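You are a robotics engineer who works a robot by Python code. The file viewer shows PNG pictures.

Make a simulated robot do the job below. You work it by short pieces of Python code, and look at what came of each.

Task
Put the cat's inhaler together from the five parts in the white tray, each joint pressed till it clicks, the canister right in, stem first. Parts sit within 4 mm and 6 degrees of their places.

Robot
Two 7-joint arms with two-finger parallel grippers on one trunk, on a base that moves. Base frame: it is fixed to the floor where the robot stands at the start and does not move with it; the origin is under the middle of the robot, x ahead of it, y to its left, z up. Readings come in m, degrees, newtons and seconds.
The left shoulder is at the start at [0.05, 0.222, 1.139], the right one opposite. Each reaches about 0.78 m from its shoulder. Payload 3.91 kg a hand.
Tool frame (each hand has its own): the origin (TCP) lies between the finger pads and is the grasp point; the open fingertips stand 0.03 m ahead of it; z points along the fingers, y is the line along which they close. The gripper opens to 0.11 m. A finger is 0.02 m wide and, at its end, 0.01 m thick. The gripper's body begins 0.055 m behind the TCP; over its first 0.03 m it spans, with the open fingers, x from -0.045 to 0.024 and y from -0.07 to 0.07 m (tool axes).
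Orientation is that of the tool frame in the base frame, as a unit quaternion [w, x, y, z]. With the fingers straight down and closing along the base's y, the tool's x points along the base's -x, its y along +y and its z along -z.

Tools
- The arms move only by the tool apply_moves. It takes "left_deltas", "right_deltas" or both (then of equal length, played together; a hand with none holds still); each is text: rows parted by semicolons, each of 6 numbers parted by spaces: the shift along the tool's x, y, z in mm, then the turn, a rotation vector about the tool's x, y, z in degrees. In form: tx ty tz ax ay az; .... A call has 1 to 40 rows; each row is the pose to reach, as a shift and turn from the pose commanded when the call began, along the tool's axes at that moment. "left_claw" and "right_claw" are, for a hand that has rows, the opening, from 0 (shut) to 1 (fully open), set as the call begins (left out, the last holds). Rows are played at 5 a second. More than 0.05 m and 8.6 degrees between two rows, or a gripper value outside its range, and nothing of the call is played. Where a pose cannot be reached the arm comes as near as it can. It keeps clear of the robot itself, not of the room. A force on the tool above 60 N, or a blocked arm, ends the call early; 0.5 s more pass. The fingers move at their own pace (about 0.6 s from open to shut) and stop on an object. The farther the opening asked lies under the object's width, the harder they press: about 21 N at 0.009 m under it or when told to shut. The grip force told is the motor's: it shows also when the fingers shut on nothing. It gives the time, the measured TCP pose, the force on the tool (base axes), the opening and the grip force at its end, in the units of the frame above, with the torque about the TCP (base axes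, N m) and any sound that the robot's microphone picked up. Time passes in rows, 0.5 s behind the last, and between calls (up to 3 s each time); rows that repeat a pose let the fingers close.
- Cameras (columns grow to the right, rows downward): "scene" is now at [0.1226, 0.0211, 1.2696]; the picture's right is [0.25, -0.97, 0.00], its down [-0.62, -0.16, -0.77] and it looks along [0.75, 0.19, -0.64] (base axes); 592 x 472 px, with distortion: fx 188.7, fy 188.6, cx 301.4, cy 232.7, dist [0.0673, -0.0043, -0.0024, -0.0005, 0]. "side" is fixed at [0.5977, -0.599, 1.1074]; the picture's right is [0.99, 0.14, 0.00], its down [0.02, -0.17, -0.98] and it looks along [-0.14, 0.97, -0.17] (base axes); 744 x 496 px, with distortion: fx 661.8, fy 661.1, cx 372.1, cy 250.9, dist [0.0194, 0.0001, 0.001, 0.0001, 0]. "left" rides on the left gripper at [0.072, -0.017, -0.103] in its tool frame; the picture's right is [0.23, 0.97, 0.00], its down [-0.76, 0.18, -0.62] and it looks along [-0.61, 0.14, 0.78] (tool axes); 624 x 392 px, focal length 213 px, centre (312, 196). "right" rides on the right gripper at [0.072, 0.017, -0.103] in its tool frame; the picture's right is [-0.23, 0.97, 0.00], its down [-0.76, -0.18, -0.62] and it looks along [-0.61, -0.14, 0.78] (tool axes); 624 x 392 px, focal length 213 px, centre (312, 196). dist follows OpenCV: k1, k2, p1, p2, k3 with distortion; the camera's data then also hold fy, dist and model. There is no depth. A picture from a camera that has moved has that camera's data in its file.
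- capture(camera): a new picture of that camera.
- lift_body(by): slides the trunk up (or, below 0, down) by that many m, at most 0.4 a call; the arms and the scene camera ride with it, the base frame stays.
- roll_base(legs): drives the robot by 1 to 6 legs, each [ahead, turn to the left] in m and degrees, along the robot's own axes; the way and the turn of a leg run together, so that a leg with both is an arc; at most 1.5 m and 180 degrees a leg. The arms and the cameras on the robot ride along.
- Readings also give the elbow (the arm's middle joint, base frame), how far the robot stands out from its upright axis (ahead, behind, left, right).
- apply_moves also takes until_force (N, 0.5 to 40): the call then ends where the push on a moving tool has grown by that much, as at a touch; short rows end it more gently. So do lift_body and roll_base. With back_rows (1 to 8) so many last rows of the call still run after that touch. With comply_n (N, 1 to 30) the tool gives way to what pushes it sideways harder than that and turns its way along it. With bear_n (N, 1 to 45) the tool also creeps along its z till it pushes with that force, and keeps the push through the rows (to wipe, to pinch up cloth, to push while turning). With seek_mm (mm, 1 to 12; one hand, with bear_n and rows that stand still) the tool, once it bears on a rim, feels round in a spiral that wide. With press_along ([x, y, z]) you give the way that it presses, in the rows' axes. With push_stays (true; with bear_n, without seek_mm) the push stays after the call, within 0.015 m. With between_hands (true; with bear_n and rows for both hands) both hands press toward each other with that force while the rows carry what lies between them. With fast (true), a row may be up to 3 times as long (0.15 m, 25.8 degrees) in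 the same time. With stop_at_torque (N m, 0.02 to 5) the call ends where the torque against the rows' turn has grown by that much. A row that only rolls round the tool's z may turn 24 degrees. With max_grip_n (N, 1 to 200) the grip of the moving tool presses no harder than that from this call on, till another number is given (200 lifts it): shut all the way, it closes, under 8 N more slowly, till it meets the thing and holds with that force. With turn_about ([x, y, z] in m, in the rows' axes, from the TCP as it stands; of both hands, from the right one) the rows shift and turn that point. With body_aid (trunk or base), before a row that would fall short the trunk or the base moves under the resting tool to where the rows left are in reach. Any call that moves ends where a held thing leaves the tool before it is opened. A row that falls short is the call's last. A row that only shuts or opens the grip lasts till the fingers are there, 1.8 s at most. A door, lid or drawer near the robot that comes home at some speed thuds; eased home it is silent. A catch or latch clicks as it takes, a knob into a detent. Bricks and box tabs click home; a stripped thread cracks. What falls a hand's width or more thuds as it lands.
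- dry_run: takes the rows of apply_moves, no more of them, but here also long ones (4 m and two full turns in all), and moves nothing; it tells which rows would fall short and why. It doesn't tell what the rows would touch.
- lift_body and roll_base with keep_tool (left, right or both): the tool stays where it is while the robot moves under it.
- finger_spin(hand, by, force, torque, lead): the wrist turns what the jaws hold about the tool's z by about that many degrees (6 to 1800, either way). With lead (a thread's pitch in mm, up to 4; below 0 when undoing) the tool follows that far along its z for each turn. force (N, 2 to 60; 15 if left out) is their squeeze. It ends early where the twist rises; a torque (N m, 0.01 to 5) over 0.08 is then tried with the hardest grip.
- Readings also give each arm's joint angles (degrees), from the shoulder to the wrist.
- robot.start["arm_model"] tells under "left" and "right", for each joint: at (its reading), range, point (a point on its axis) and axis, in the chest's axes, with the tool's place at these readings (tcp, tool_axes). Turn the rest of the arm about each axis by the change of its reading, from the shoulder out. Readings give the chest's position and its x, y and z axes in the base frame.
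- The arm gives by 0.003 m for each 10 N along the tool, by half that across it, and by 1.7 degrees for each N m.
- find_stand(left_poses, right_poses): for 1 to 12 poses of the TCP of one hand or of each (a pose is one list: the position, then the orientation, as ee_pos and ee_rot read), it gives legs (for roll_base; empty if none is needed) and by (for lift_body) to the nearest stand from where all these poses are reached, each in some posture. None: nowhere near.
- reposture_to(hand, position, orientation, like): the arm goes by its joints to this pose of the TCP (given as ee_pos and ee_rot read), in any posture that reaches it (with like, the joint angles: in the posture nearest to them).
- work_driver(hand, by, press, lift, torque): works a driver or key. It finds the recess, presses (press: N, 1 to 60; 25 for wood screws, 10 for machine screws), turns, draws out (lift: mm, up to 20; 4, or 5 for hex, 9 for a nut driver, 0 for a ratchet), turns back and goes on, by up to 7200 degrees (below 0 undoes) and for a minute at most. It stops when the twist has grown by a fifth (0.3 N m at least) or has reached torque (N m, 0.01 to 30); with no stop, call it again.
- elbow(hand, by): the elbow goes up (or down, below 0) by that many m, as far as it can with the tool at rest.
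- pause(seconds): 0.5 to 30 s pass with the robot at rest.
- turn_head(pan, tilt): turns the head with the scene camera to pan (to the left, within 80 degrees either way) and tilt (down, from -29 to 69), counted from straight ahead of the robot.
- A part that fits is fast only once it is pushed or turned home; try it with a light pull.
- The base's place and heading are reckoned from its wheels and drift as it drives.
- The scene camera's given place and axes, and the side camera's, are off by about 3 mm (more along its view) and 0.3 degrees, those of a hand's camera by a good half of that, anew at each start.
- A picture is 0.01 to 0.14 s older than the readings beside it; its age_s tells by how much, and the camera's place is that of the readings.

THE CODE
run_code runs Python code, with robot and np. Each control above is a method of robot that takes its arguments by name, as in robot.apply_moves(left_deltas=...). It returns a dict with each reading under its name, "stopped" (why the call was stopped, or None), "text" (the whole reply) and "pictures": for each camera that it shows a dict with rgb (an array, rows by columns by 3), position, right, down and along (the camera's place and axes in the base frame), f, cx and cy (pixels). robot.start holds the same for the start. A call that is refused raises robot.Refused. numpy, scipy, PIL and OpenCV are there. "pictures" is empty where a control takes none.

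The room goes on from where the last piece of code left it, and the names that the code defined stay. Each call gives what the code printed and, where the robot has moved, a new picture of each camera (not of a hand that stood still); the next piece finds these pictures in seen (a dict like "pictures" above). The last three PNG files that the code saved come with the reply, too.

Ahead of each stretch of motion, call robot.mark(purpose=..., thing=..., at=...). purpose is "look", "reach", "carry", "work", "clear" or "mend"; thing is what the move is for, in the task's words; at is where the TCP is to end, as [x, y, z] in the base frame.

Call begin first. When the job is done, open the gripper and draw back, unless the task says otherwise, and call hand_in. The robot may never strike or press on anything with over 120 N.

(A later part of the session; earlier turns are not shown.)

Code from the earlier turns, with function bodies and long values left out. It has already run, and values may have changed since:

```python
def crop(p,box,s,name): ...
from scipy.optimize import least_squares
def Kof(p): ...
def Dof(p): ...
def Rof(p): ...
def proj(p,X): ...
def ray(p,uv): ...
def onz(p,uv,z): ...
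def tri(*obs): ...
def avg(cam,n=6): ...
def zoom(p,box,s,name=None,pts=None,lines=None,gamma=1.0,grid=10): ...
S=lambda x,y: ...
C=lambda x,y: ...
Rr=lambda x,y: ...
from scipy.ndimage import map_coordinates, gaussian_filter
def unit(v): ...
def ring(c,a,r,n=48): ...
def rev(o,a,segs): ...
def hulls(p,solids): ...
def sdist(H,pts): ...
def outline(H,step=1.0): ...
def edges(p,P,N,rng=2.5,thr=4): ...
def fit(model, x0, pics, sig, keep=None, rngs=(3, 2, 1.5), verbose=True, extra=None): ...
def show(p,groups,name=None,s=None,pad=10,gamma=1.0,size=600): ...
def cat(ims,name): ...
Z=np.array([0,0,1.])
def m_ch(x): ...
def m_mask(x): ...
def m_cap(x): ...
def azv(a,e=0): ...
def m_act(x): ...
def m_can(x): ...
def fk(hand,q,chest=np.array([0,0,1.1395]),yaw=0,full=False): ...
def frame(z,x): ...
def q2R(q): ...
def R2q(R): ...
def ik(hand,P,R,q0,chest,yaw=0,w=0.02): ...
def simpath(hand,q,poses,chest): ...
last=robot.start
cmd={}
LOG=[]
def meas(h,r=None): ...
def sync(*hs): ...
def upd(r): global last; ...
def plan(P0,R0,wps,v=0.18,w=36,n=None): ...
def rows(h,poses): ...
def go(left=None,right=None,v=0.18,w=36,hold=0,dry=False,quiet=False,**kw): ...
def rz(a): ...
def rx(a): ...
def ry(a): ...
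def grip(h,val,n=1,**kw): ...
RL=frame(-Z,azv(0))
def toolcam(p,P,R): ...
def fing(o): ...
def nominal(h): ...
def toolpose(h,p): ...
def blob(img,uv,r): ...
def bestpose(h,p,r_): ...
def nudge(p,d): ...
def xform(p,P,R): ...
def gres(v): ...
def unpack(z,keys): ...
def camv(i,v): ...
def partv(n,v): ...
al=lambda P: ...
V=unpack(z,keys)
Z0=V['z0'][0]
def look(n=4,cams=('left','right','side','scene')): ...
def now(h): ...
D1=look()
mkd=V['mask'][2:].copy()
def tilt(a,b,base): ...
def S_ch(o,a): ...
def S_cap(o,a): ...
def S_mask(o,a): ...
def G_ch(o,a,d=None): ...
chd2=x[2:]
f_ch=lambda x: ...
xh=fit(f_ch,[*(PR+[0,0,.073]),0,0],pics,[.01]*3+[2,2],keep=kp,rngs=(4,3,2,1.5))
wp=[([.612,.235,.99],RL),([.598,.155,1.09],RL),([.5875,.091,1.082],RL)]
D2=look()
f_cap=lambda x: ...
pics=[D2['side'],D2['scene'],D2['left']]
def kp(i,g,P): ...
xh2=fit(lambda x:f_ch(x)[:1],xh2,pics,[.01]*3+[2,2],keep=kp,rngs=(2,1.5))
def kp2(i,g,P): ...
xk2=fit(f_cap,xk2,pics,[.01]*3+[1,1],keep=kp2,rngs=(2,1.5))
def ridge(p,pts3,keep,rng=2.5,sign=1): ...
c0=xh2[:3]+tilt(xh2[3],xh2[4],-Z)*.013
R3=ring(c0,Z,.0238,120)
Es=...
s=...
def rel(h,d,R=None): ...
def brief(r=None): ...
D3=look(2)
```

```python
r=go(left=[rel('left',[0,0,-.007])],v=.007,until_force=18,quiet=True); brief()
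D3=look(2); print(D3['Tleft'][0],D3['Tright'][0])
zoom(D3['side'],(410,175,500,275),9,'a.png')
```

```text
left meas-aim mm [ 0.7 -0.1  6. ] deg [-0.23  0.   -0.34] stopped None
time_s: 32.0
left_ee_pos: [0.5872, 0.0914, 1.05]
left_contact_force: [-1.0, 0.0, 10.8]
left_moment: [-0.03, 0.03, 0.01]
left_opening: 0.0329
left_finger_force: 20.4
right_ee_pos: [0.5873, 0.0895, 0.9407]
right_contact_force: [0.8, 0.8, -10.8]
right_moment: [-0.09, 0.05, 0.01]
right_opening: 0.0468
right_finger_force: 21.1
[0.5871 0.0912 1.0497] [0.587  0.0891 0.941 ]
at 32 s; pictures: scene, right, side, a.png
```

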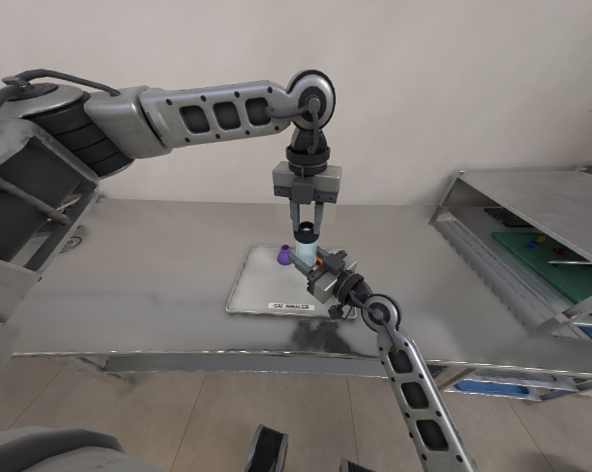

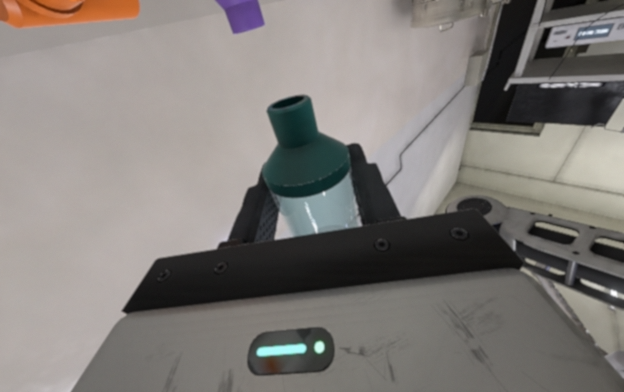

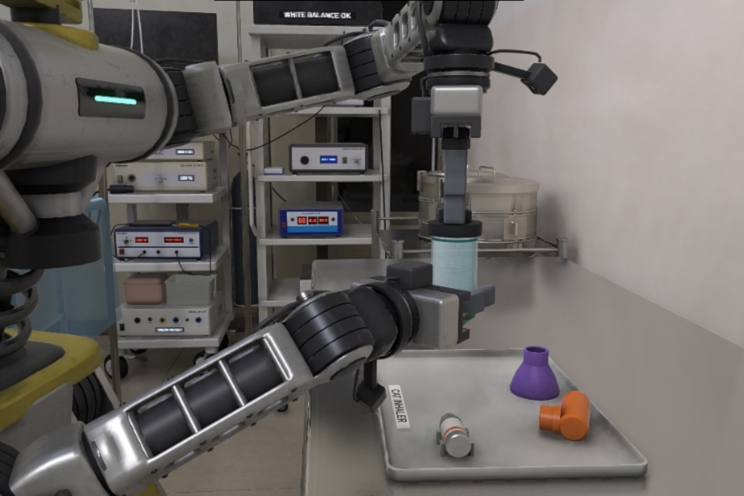

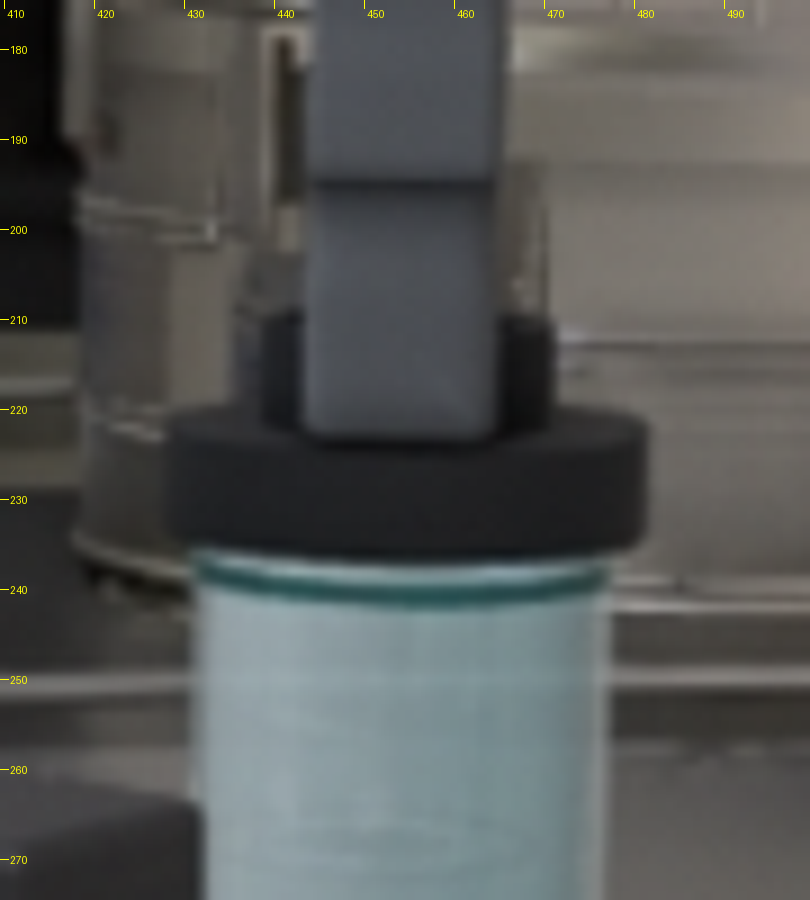

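```python
r=go(left=[rel('left',[0,0,-.008])],v=.008,until_force=14,quiet=True); brief(); print([k for k in r if k not in robot.start])
D3=look(2); print(D3['Tleft'][0],D3['Tright'][0],last['chest position'])
zoom(D3['side'],(410,175,500,275),9,'a.png')
```

```text
left meas-aim mm [ 0.4 -0.8  9.1] deg [-0.23 -0.46 -0.23] stopped None
time_s: 34.0
left_ee_pos: [0.5869, 0.0907, 1.0451]
left_contact_force: [0.3, 0.1, 18.8]
left_moment: [-0.02, 0.01, -0.14]
left_opening: 0.0329
left_finger_force: 21.0
right_ee_pos: [0.5865, 0.0897, 0.9392]
right_contact_force: [-0.9, -0.5, -19.7]
right_moment: [-0.04, -0.03, 0.1]
right_opening: 0.047
right_finger_force: 21.0
heard: snap
["left joints allow a turn about the tool's z of", 'heard']
[0.5865 0.0905 1.0454] [0.5868 0.0895 0.9392] [0.158, 0.0007, 1.1388]
at 34 s; pictures: scene, right, left, side, a.png
```

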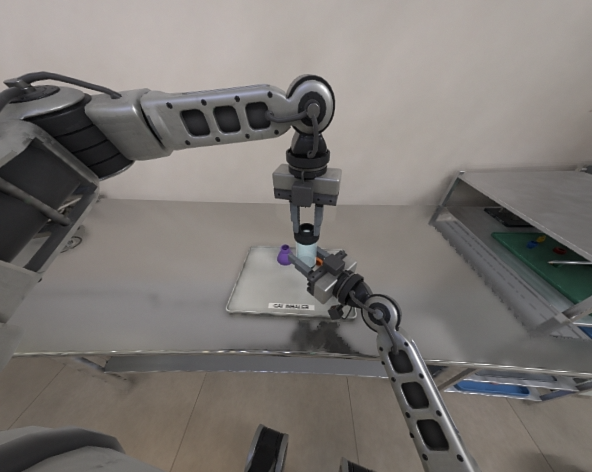

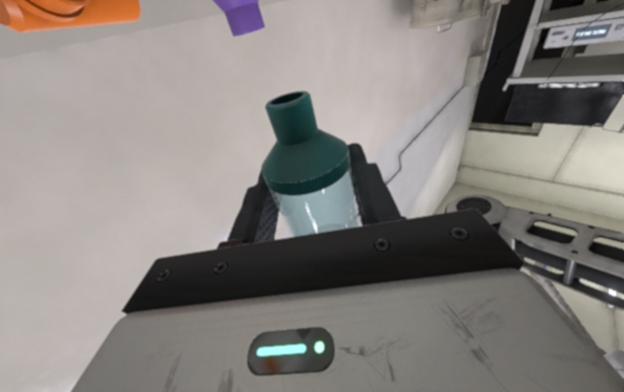

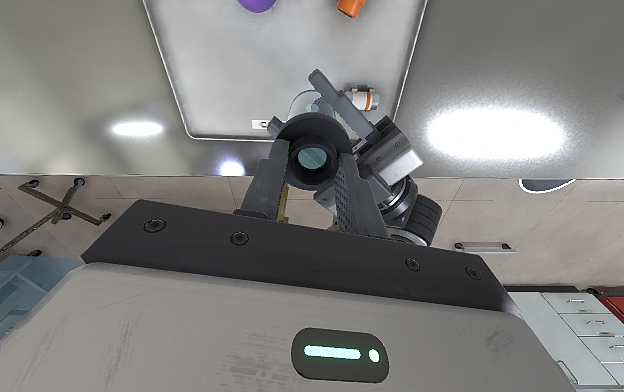

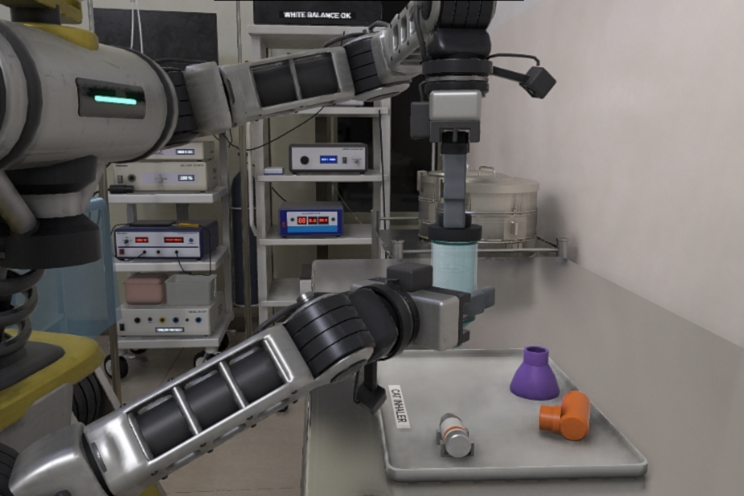

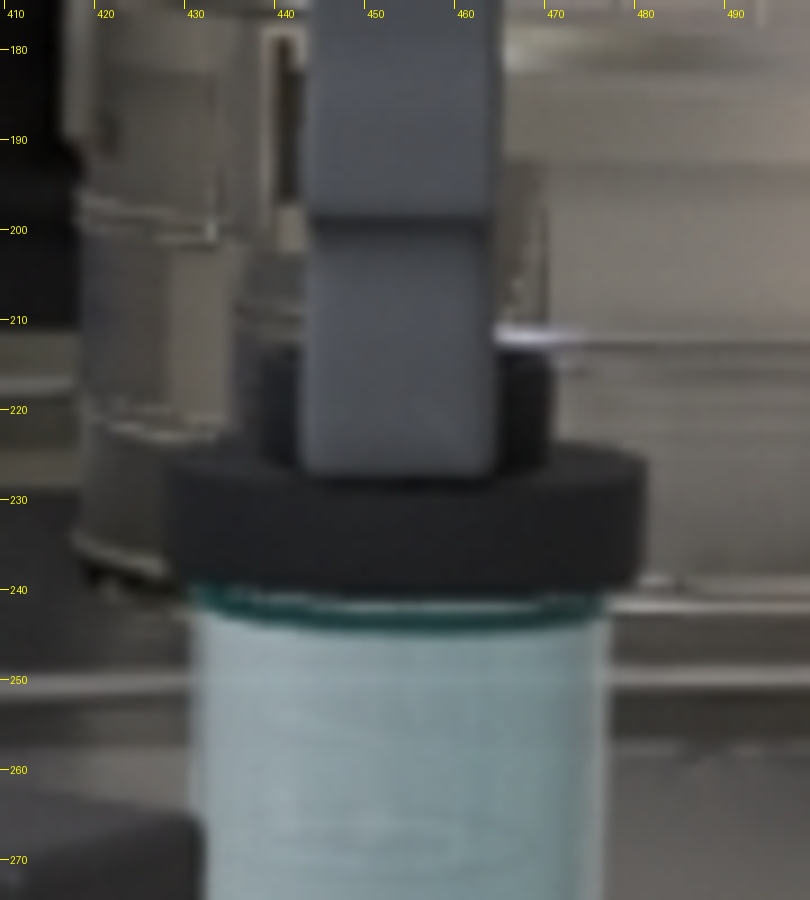

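```python
print(cmd['left'][0])
r=go(left=[rel('left',[0,0,.0165])],v=.02,hold=1,quiet=True); brief()
D3=look(2); print(D3['Tleft'][0],D3['Tright'][0])
zoom(D3['side'],(410,175,500,275),9,'a.png')
```

```text
[0.5865 0.0915 1.036 ]
left meas-aim mm [ 0.7 -0.7 -0.3] deg [-0.11 -0.34 -0.23] stopped None
time_s: 35.9
left_ee_pos: [0.5872, 0.0908, 1.0522]
left_contact_force: [0.8, -3.4, -0.4]
left_moment: [-0.11, -0.14, -0.07]
left_opening: 0.0329
left_finger_force: 21.7
right_ee_pos: [0.5871, 0.0909, 0.9469]
right_contact_force: [-1.1, 3.0, -0.3]
right_moment: [-0.17, 0.05, 0.09]
right_opening: 0.0467
right_finger_force: 20.9
[0.5869 0.0917 1.0522] [0.5874 0.0904 0.9467]
at 36 s; pictures: scene, right, left, side, a.png
```

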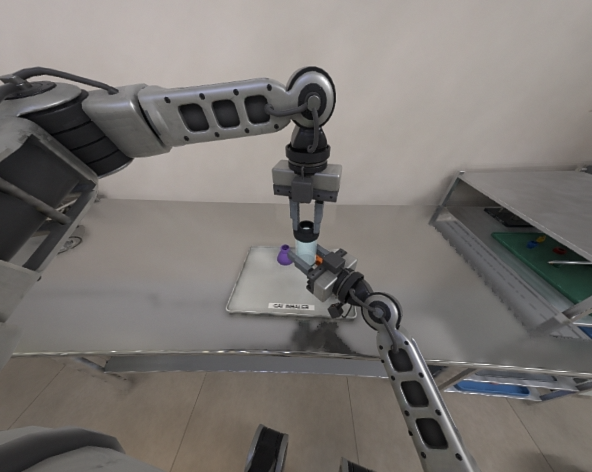

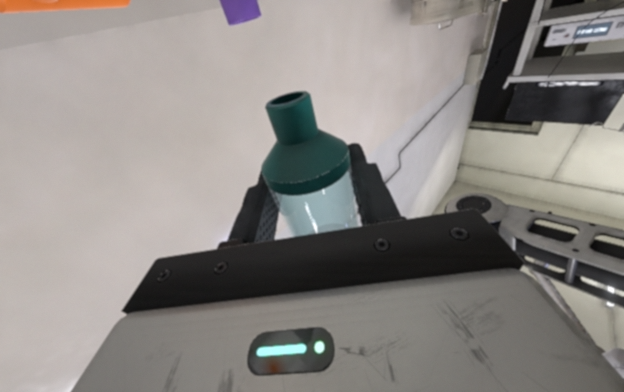

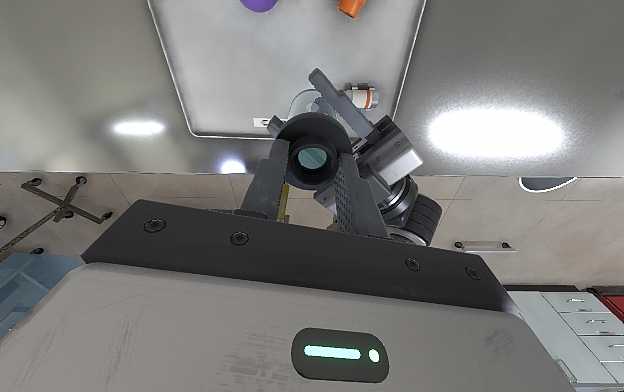

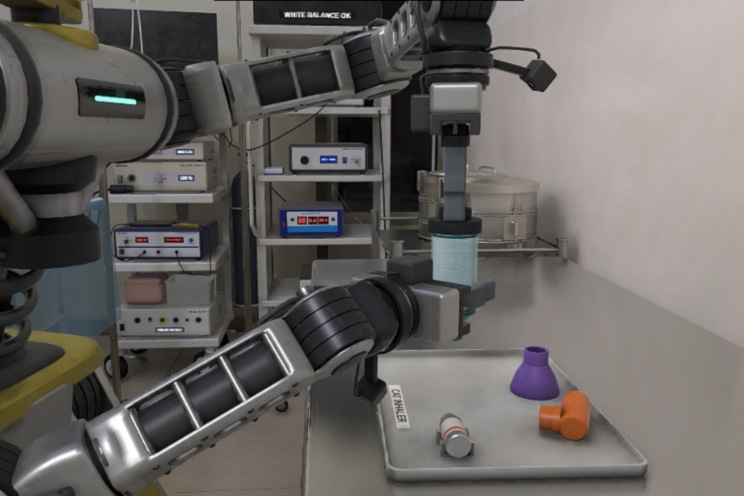

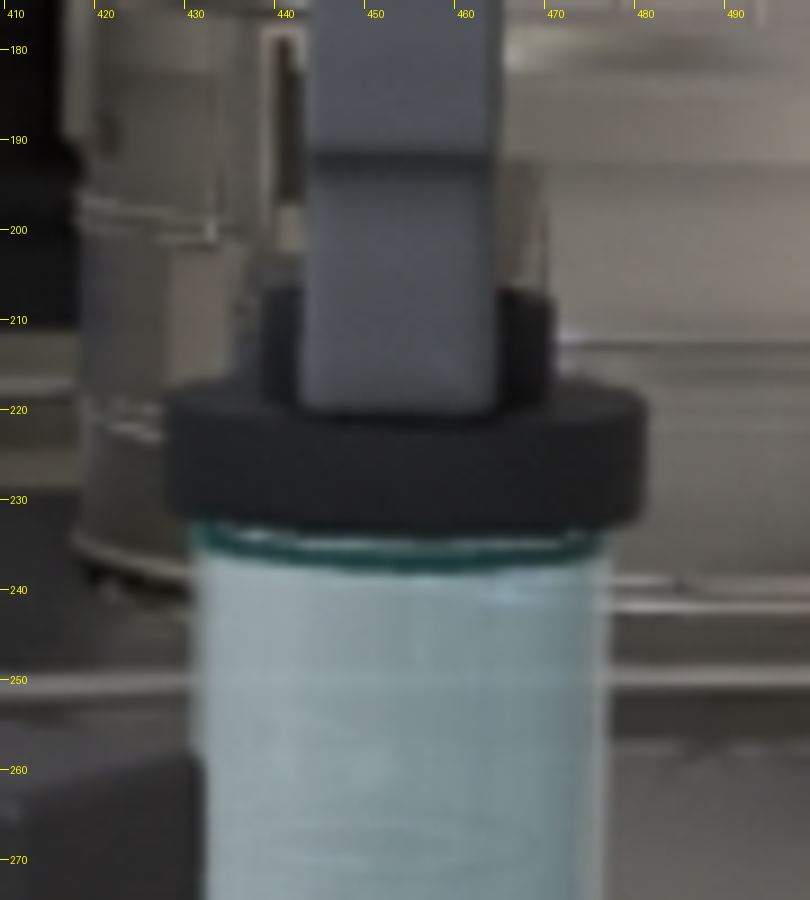

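```python
r=go(left=[rel('left',[0,-.0005,.004])],v=.015,hold=2,quiet=True); brief()
D3=look(2); print(D3['Tleft'][0],D3['Tright'][0],last['right_joint angles'],cmd['right'][0])
zoom(D3['side'],(410,175,500,275),9,'a.png')
```

```text
left meas-aim mm [-0.9 -0.6 -2.7] deg [ 0.   -0.23 -0.11] stopped None
time_s: 37.0
left_ee_pos: [0.5856, 0.0904, 1.0538]
left_contact_force: [1.5, -2.1, -4.6]
left_mean force: [1.9, -1.61, -3.86]
left_moment: [-0.04, -0.17, -0.11]
left_opening: 0.0329
left_finger_force: 20.9
right_ee_pos: [0.5876, 0.0909, 0.9491]
right_contact_force: [-1.2, 2.6, 3.0]
right_mean force: [-1.38, 2.28, 3.11]
right_moment: [-0.18, -0.01, 0.11]
right_opening: 0.0467
right_finger_force: 21.0
[0.5865 0.0906 1.054 ] [0.5874 0.0904 0.9489] [5.6, -0.7, -29.5, 109.5, -125.1, 36.2, 133.6] [0.585 0.09  0.945]
at 37 s; pictures: scene, right, side, a.png
```

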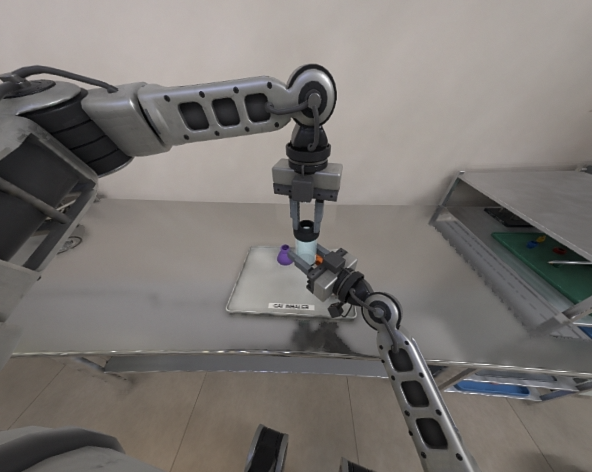

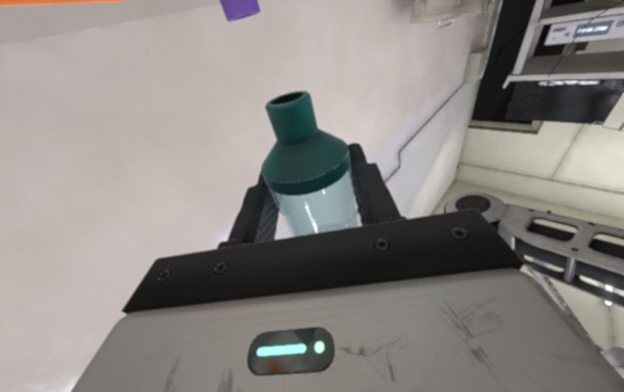

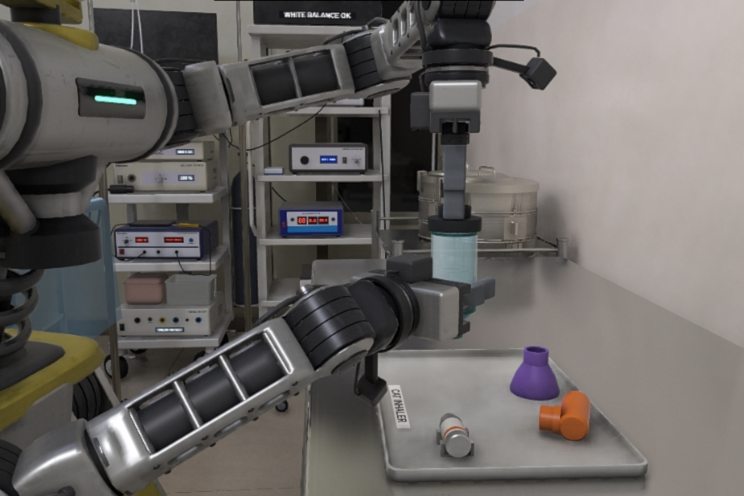

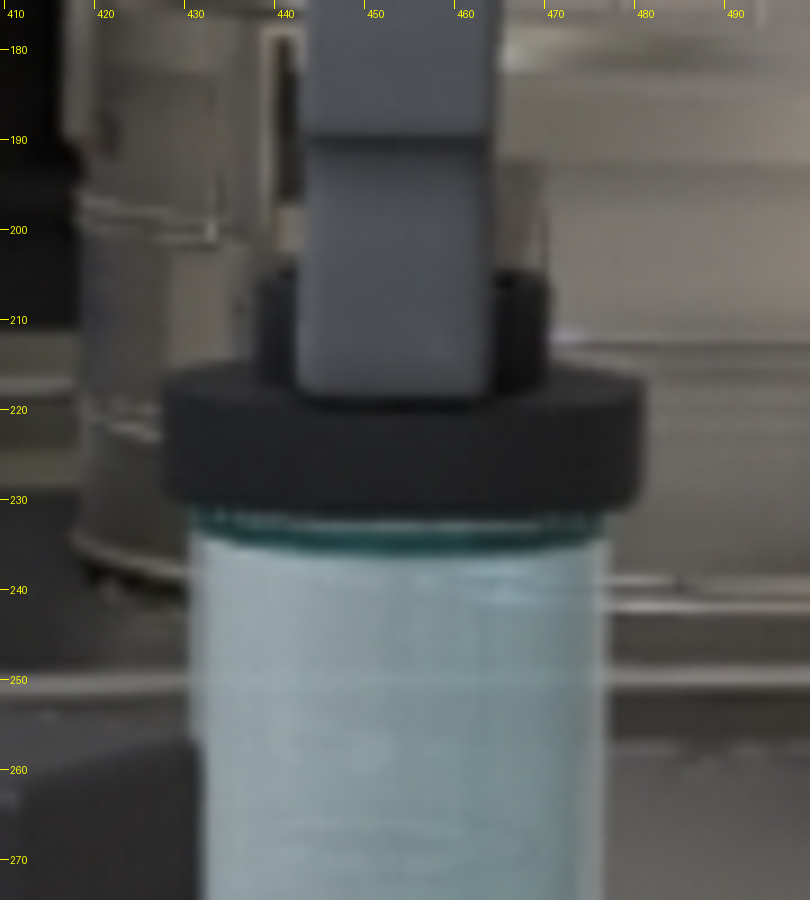

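```python
robot.mark(purpose='clear',thing='right hand lets go of the chamber',at=[.587,.09,.945])
r=upd(robot.apply_moves(right_deltas='0 0 0 0 0 0',right_claw=0.9)); brief()
Pm=np.r_[V['mask'][:2],1.026]
if last['right_opening']>.09 and not r['stopped']:
    robot.mark(purpose='carry',thing='chamber spout into the mask',at=[float(Pm[0]),float(Pm[1]),0.998])
    r=go(left=[([.66,.163,1.052],RL),(Pm,RL)],v=.10,quiet=True); brief()
E1=look()
T=E1['Tleft'][0]; print(T)
xh3=np.r_[T-[0,0,.0347],0,0]
MK=[S_mask(np.r_[V['mask'][:2],Z0],Z)]
cat([show(E1[c],f_ch(xh3)[:1]+MK,size=900) for c in ('side','scene','right')],'a.png')
show(E1['left'],f_ch(xh3)[:1]+MK,'b.png',size=900,gamma=.7)
```

```text
time_s: 38.7
left_ee_pos: [0.5858, 0.0911, 1.0561]
left_contact_force: [-0.4, 0.2, -0.7]
left_mean force: [0.14, -0.26, -0.23]
left_moment: [-0.02, 0.02, -0.02]
left_opening: 0.0329
left_finger_force: 20.7
right_ee_pos: [0.5875, 0.09, 0.9504]
right_contact_force: [0.4, -0.9, -0.2]
right_mean force: [-0.34, 0.37, 0.16]
right_moment: [0.0, -0.01, 0.01]
right_opening: 0.0984
right_finger_force: 0.1
left meas-aim mm [-0.   0.4 -0.1] deg [0.11 0.   0.11] stopped None
time_s: 41.3
left_ee_pos: [0.6851, 0.1808, 1.0259]
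left_contact_force: [-0.7, 0.0, -0.5]
left_moment: [-0.02, 0.02, -0.02]
left_opening: 0.0329
left_finger_force: 20.6
right_ee_pos: [0.5874, 0.0901, 0.9504]
right_contact_force: [1.0, 0.3, -1.1]
right_moment: [0.05, 0.0, -0.04]
right_opening: 0.0984
right_finger_force: 0.1
[0.6849 0.1805 1.0257]
at 41 s; pictures: scene, right, left, side, a.png, b.png
```

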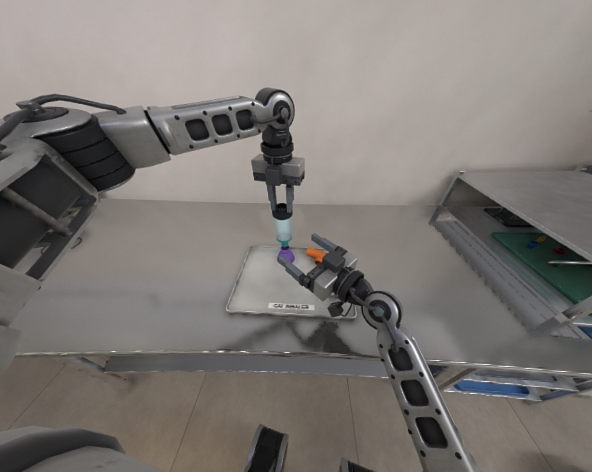

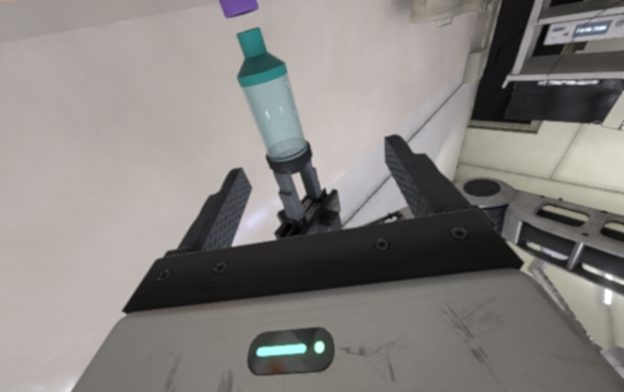

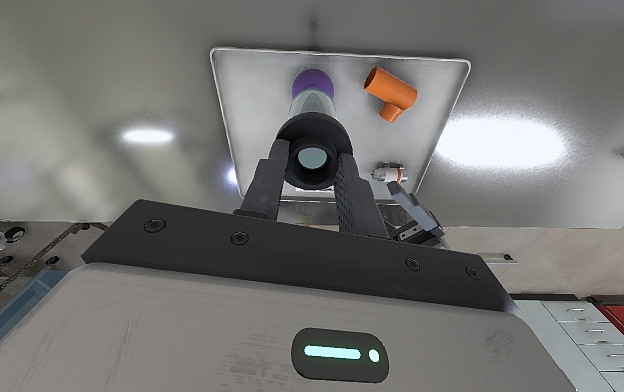

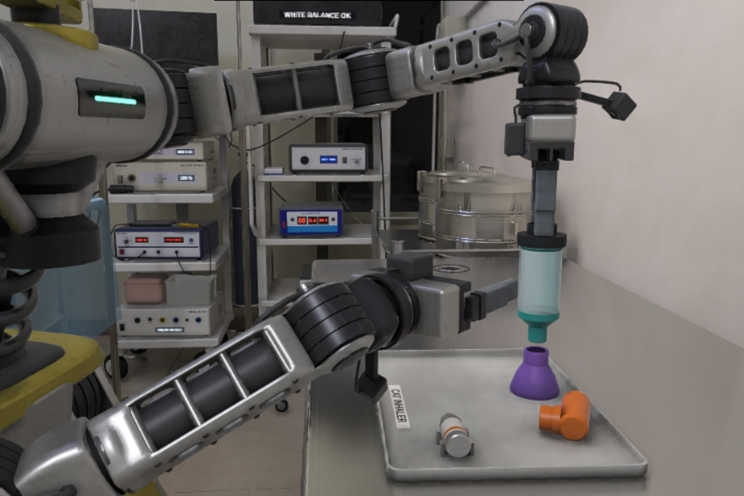

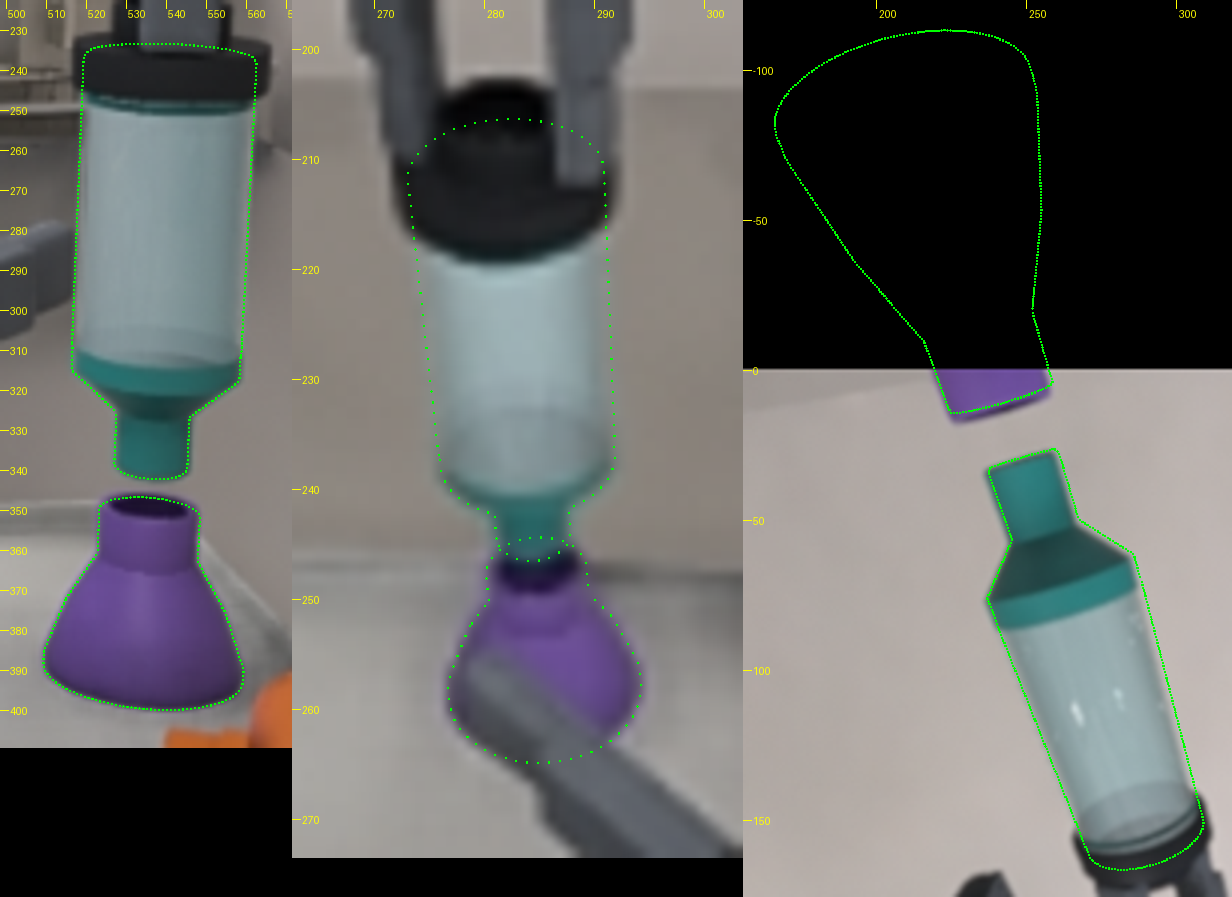

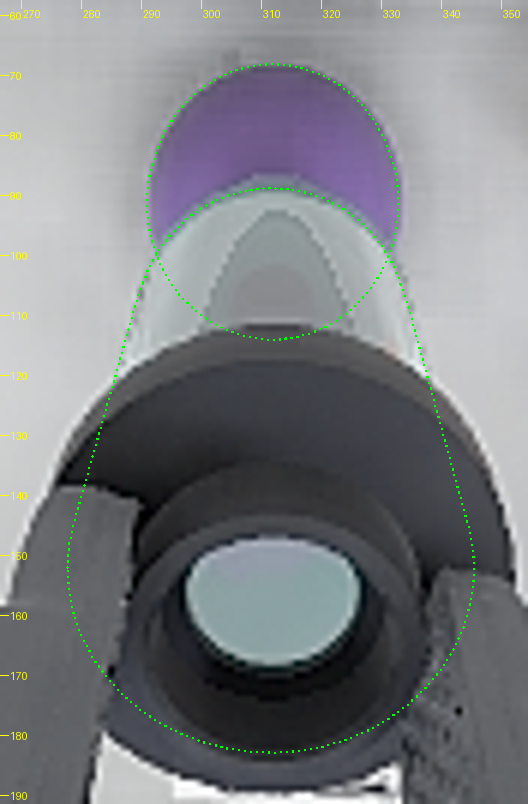

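```python
pics=[E1['side'],E1['scene'],E1['right'],E1['left']]
kp=lambda i,g,P:[P[:,1]>255,(P[:,1]>222)&(P[:,1]<244),P[:,1]<135,(P[:,1]<118)&(P[:,1]>99)][i]
xh3=fit(lambda x:f_ch(x)[:1],xh3,pics,[.01]*3+[2,2],keep=kp,rngs=(2,1.5))
tip=xh3[:3]+tilt(xh3[3],xh3[4],-Z)*chd2[6]
kp=lambda i,g,P:[P[:,1]>0,(P[:,1]>247)&(P[:,1]<258),P[:,1]>0,P[:,1]<97][i]
xm3=fit(lambda x:[S_mask(x,Z)],np.r_[V['mask'][:2],Z0],pics,[.01]*3,keep=kp,rngs=(3,2))
print('tip',tip,'port',xm3+[0,0,mkd[4]])
for c in ('side','scene','right'):
    p=E1[c]; n=unit(np.cross(Z,tip-p['position'])); i=['side','scene','right'].index(c)
    a=fit(lambda x:G_ch(xh3[:3]+n*x[0]+Z*x[1],tilt(xh3[3],xh3[4],-Z))[:1],[0,0],[p],[.01]*2,keep=lambda j,g,P:[P[:,1]>315,(P[:,1]>234)&(P[:,1]<244),P[:,1]<70][i],verbose=False)
    b=fit(lambda x:[S_mask(xm3+n*x[0]+Z*x[1],Z)],[0,0],[p],[.01]*2,keep=lambda j,g,P:kp(i,g,P),verbose=False)
    print(c,n,'spout-port mm',round(((tip-xm3)@n+a[0]-b[0])*1000,2),'gap',round((tip[2]+a[1]-xm3[2]-mkd[4]-b[1])*1000,1))
```

```text
fit [ 0.6849  0.1816  0.9912  0.3316 -1.043 ] [(0, 0, 189, 0.14), (1, 0, 34, 0.35), (2, 0, 202, 0.26), (3, 0, 40, 0.57)]
fit [0.6851 0.1797 0.8054] [(0, 0, 171, 0.21), (1, 0, 24, 0.25), (2, 0, 17, 0.26), (3, 0, 81, 0.25)]
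tip [0.6856 0.1793 0.868 ] port [0.6851 0.1797 0.8547]
side [-0.9935  0.1135  0.    ] spout-port mm -0.59 gap 13.1
scene [-0.3597  0.9331  0.    ] spout-port mm -0.08 gap 13.5
right [-0.7132  0.701   0.    ] spout-port mm -0.49 gap 11.7
at 41 s; pictures: none, as the robot has not moved
```

```python
robot.mark(purpose='work',thing='press the chamber spout into the mask',at=[.6845,.1804,.997])
r=go(left=[rel('left',[-.0006,0,-.008]),rel('left',[-.0006,0,-.028])],v=.014,until_force=6,quiet=True); brief()
E2=look(2); print(E2['Tleft'][0])
zoom(E2['side'],(490,310,590,410),9,'a.png')
```

```text
left meas-aim mm [-0.5 -0.   4.3] deg [0.11 0.   0.23] stopped stopped in row 13 (left hand): the force on the tool changed by as much as was asked; the commanded pose now lies on the row's line, as far along as the tool got
time_s: 44.5
left_ee_pos: [0.684, 0.1804, 1.0023]
left_contact_force: [0.6, 0.5, -0.1]
left_moment: [0.05, -0.05, 0.05]
left_opening: 0.0329
left_finger_force: 20.7
right_ee_pos: [0.5874, 0.0901, 0.9503]
right_contact_force: [-0.1, 0.4, 0.6]
right_moment: [-0.01, 0.04, -0.01]
right_opening: 0.0984
right_finger_force: 0.1
heard: snap
stopped in row 13 (left hand): the force on the tool changed by as much as was asked; the commanded pose now lies on the row's line, as far along as the tool got
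[0.6836 0.1804 1.0025]
at 44 s; pictures: scene, left, side, a.png
```

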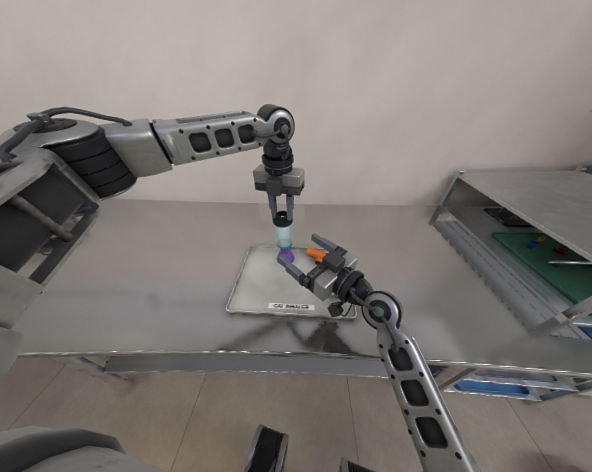

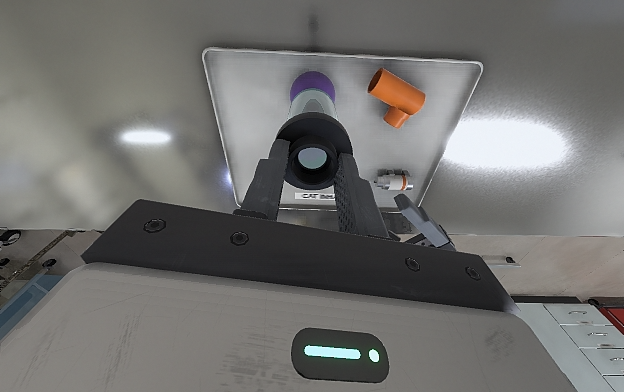

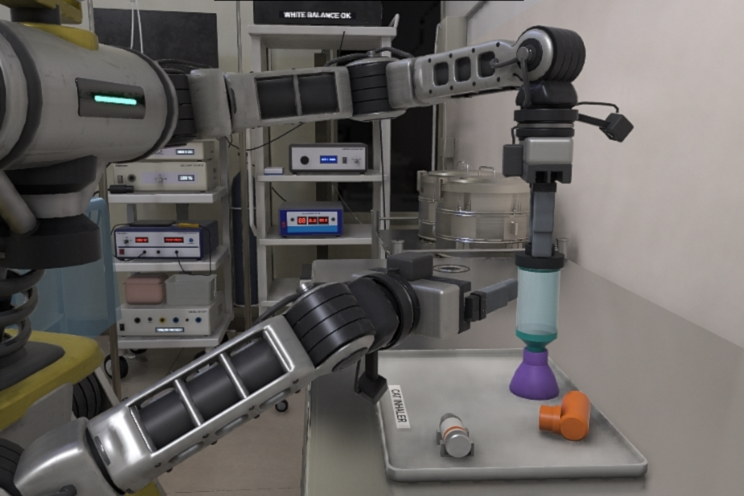

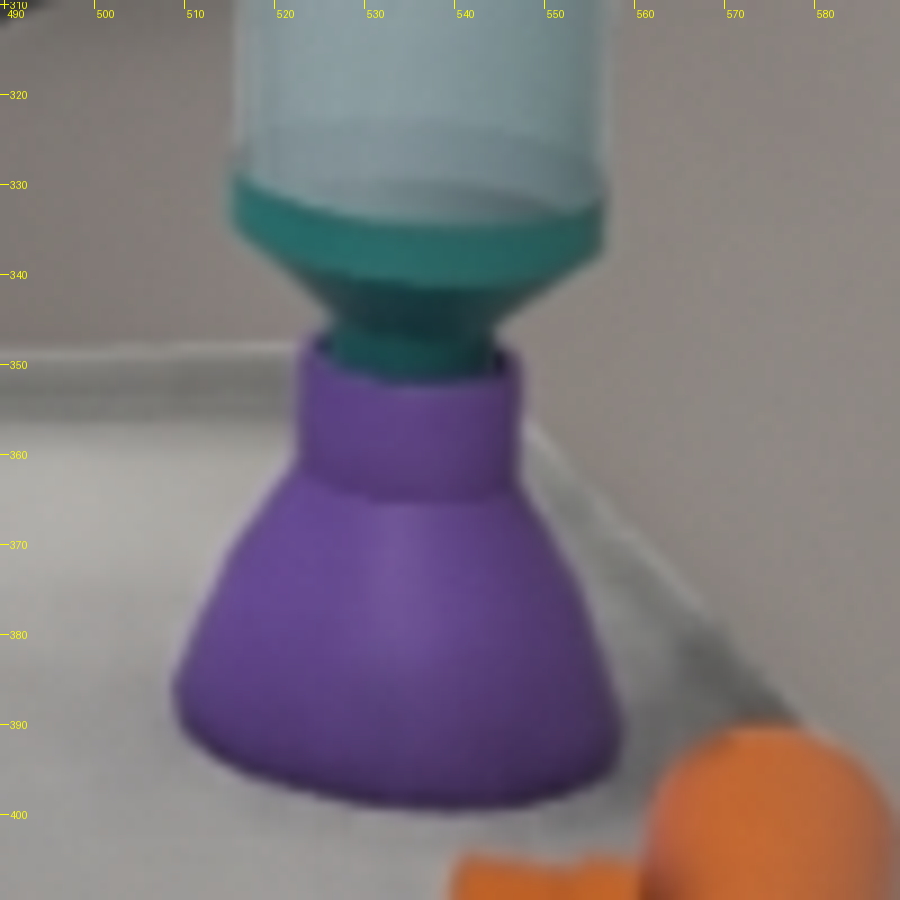

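```python
top=np.r_[V['mask'][:2],Z0+mkd[4]]
ims=[]
for p,box in ((camv(5,V),(410,20,475,92)),(D1['left'],(460,25,560,122))):
    s=int(750/(box[3]-box[1]))
    ims.append(zoom(p,box,s,gamma=.45,pts=np.vstack([ring(top-[0,0,d],Z,.011,24) for d in (0,.010,.014)])))
cat(ims,'a.png')
pics=[E2['side'],E2['scene'],E2['right']]
kp=lambda i,g,P:[(P[:,1]>275)&(P[:,1]<346),(P[:,1]>230)&(P[:,1]<246),(P[:,1]<120)&(P[:,1]>22)][i]
xh4=fit(lambda x:f_ch(x)[:1],xh3-[0.001,0,.0232,0,0],pics,[.01]*3+[2,2],keep=kp,rngs=(2,1.5))
print('in by',(xm3[2]+mkd[4])-(xh4[2]-chd2[6]))
cat([show(E2[c],f_ch(xh4)[:1]+MK,size=900) for c in ('side',)]+[zoom(E2['right'],(200,0,300,90),9)],'b.png')
```

```text
fit [ 0.6846  0.1798  0.9682 -0.1744 -0.0477] [(0, 0, 134, 0.2), (1, 0, 23, 0.49), (2, 0, 205, 0.85)]
in by 0.009689443831422784
at 44 s; pictures: a.png, b.png
```

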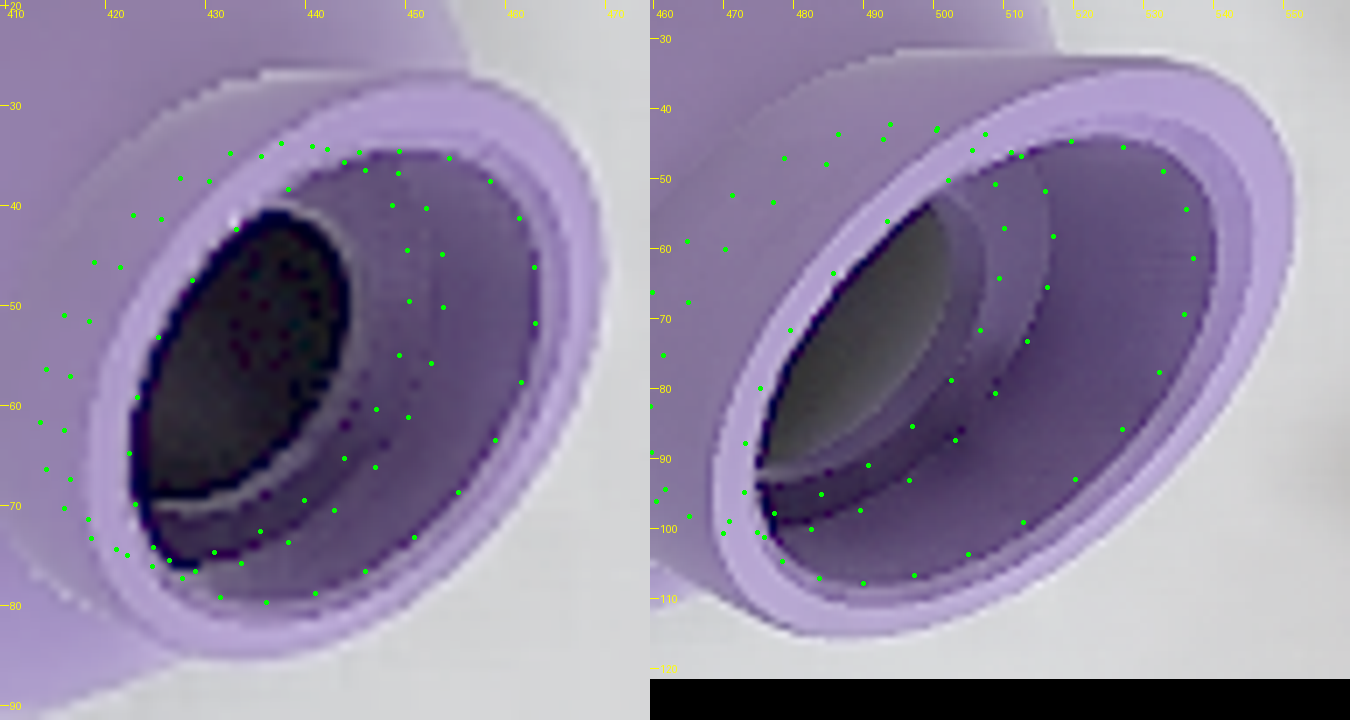

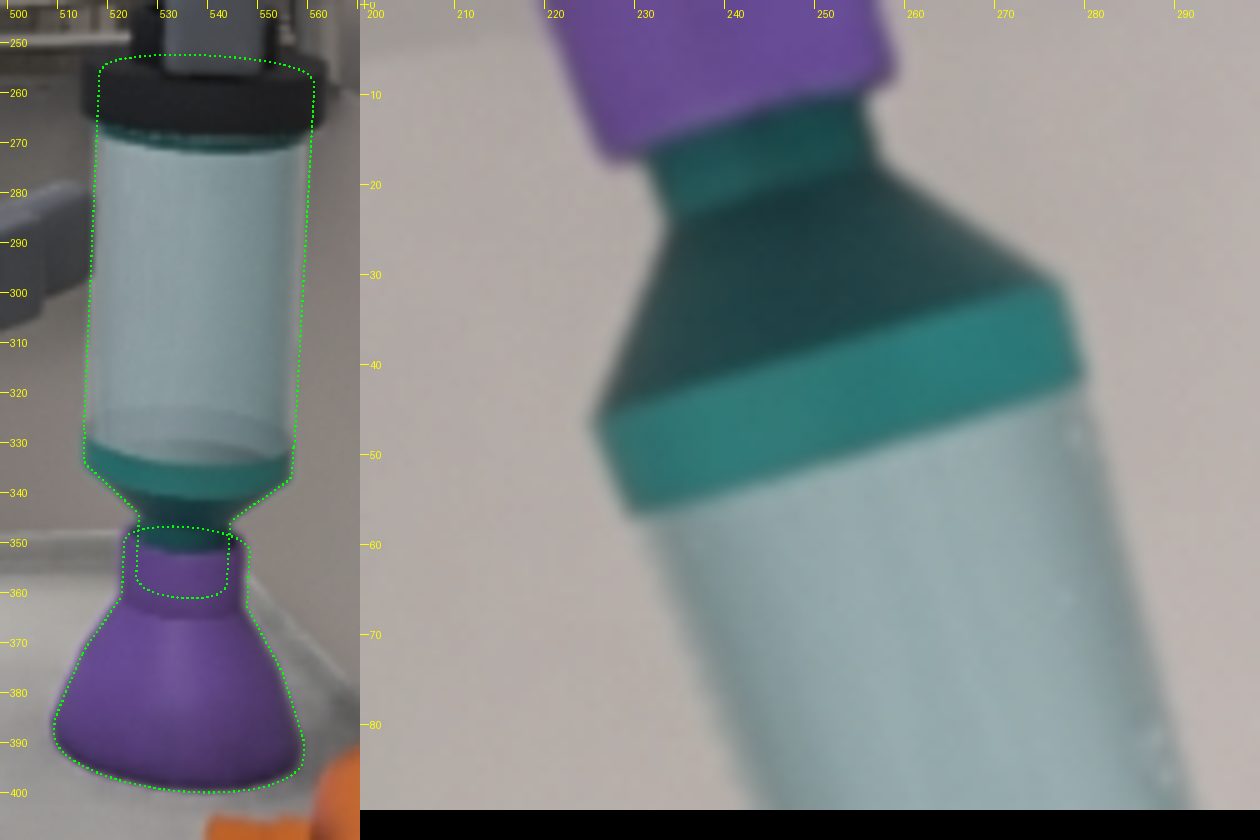

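```python
def G_can(o,a,d=None):
    r,h1,r2,h2,h3,l0,l1,b0,b1=cand if d is None else d
    return [rev(o,a,[[(0,r-.001),(.001,r),(h1,r),(h1+.003,r2)],[(h1,r2),(h2,r2)],[(h2,.0016),(h3,.0016)]]),rev(o,a,[[(l0,r),(l1,r)]]),rev(o,a,[[(b0,r),(b1,r)]])]
cand=np.array([.0117,.043,.0088,.056,.063,.009,.036,.012,.017])
ps=[camv(0,V),camv(5,V),D1['left'],E2['left'],camv(2,V)]
f=lambda x:G_can(x[:3],azv(x[3]),np.r_[x[4:9],cand[5:]])[:1]
xn=fit(f,np.r_[.596,-.005,.8175,101,cand[:5]],ps,[.005]*3+[3]+[.001,.003,.001,.003,.003],rngs=(3,2,1.5))
cand[:5]=xn[4:9]
cat([show(p,f(xn),size=600) for p in ps[:3]],'a.png')
cat([show(p,f(xn),size=800) for p in ps[3:]],'b.png')
zoom(D1['left'],(495,190,600,255),14,'c.png')
```

```text
fit [  0.598   -0.0031   0.8181 100.892    0.0116   0.0443   0.009    0.0555   0.0617] [(0, 0, 109, 0.54), (1, 0, 151, 0.25), (2, 0, 193, 0.2), (3, 0, 99, 0.54), (4, 0, 60, 0.54)]
at 44 s; pictures: a.png, b.png, c.png
```

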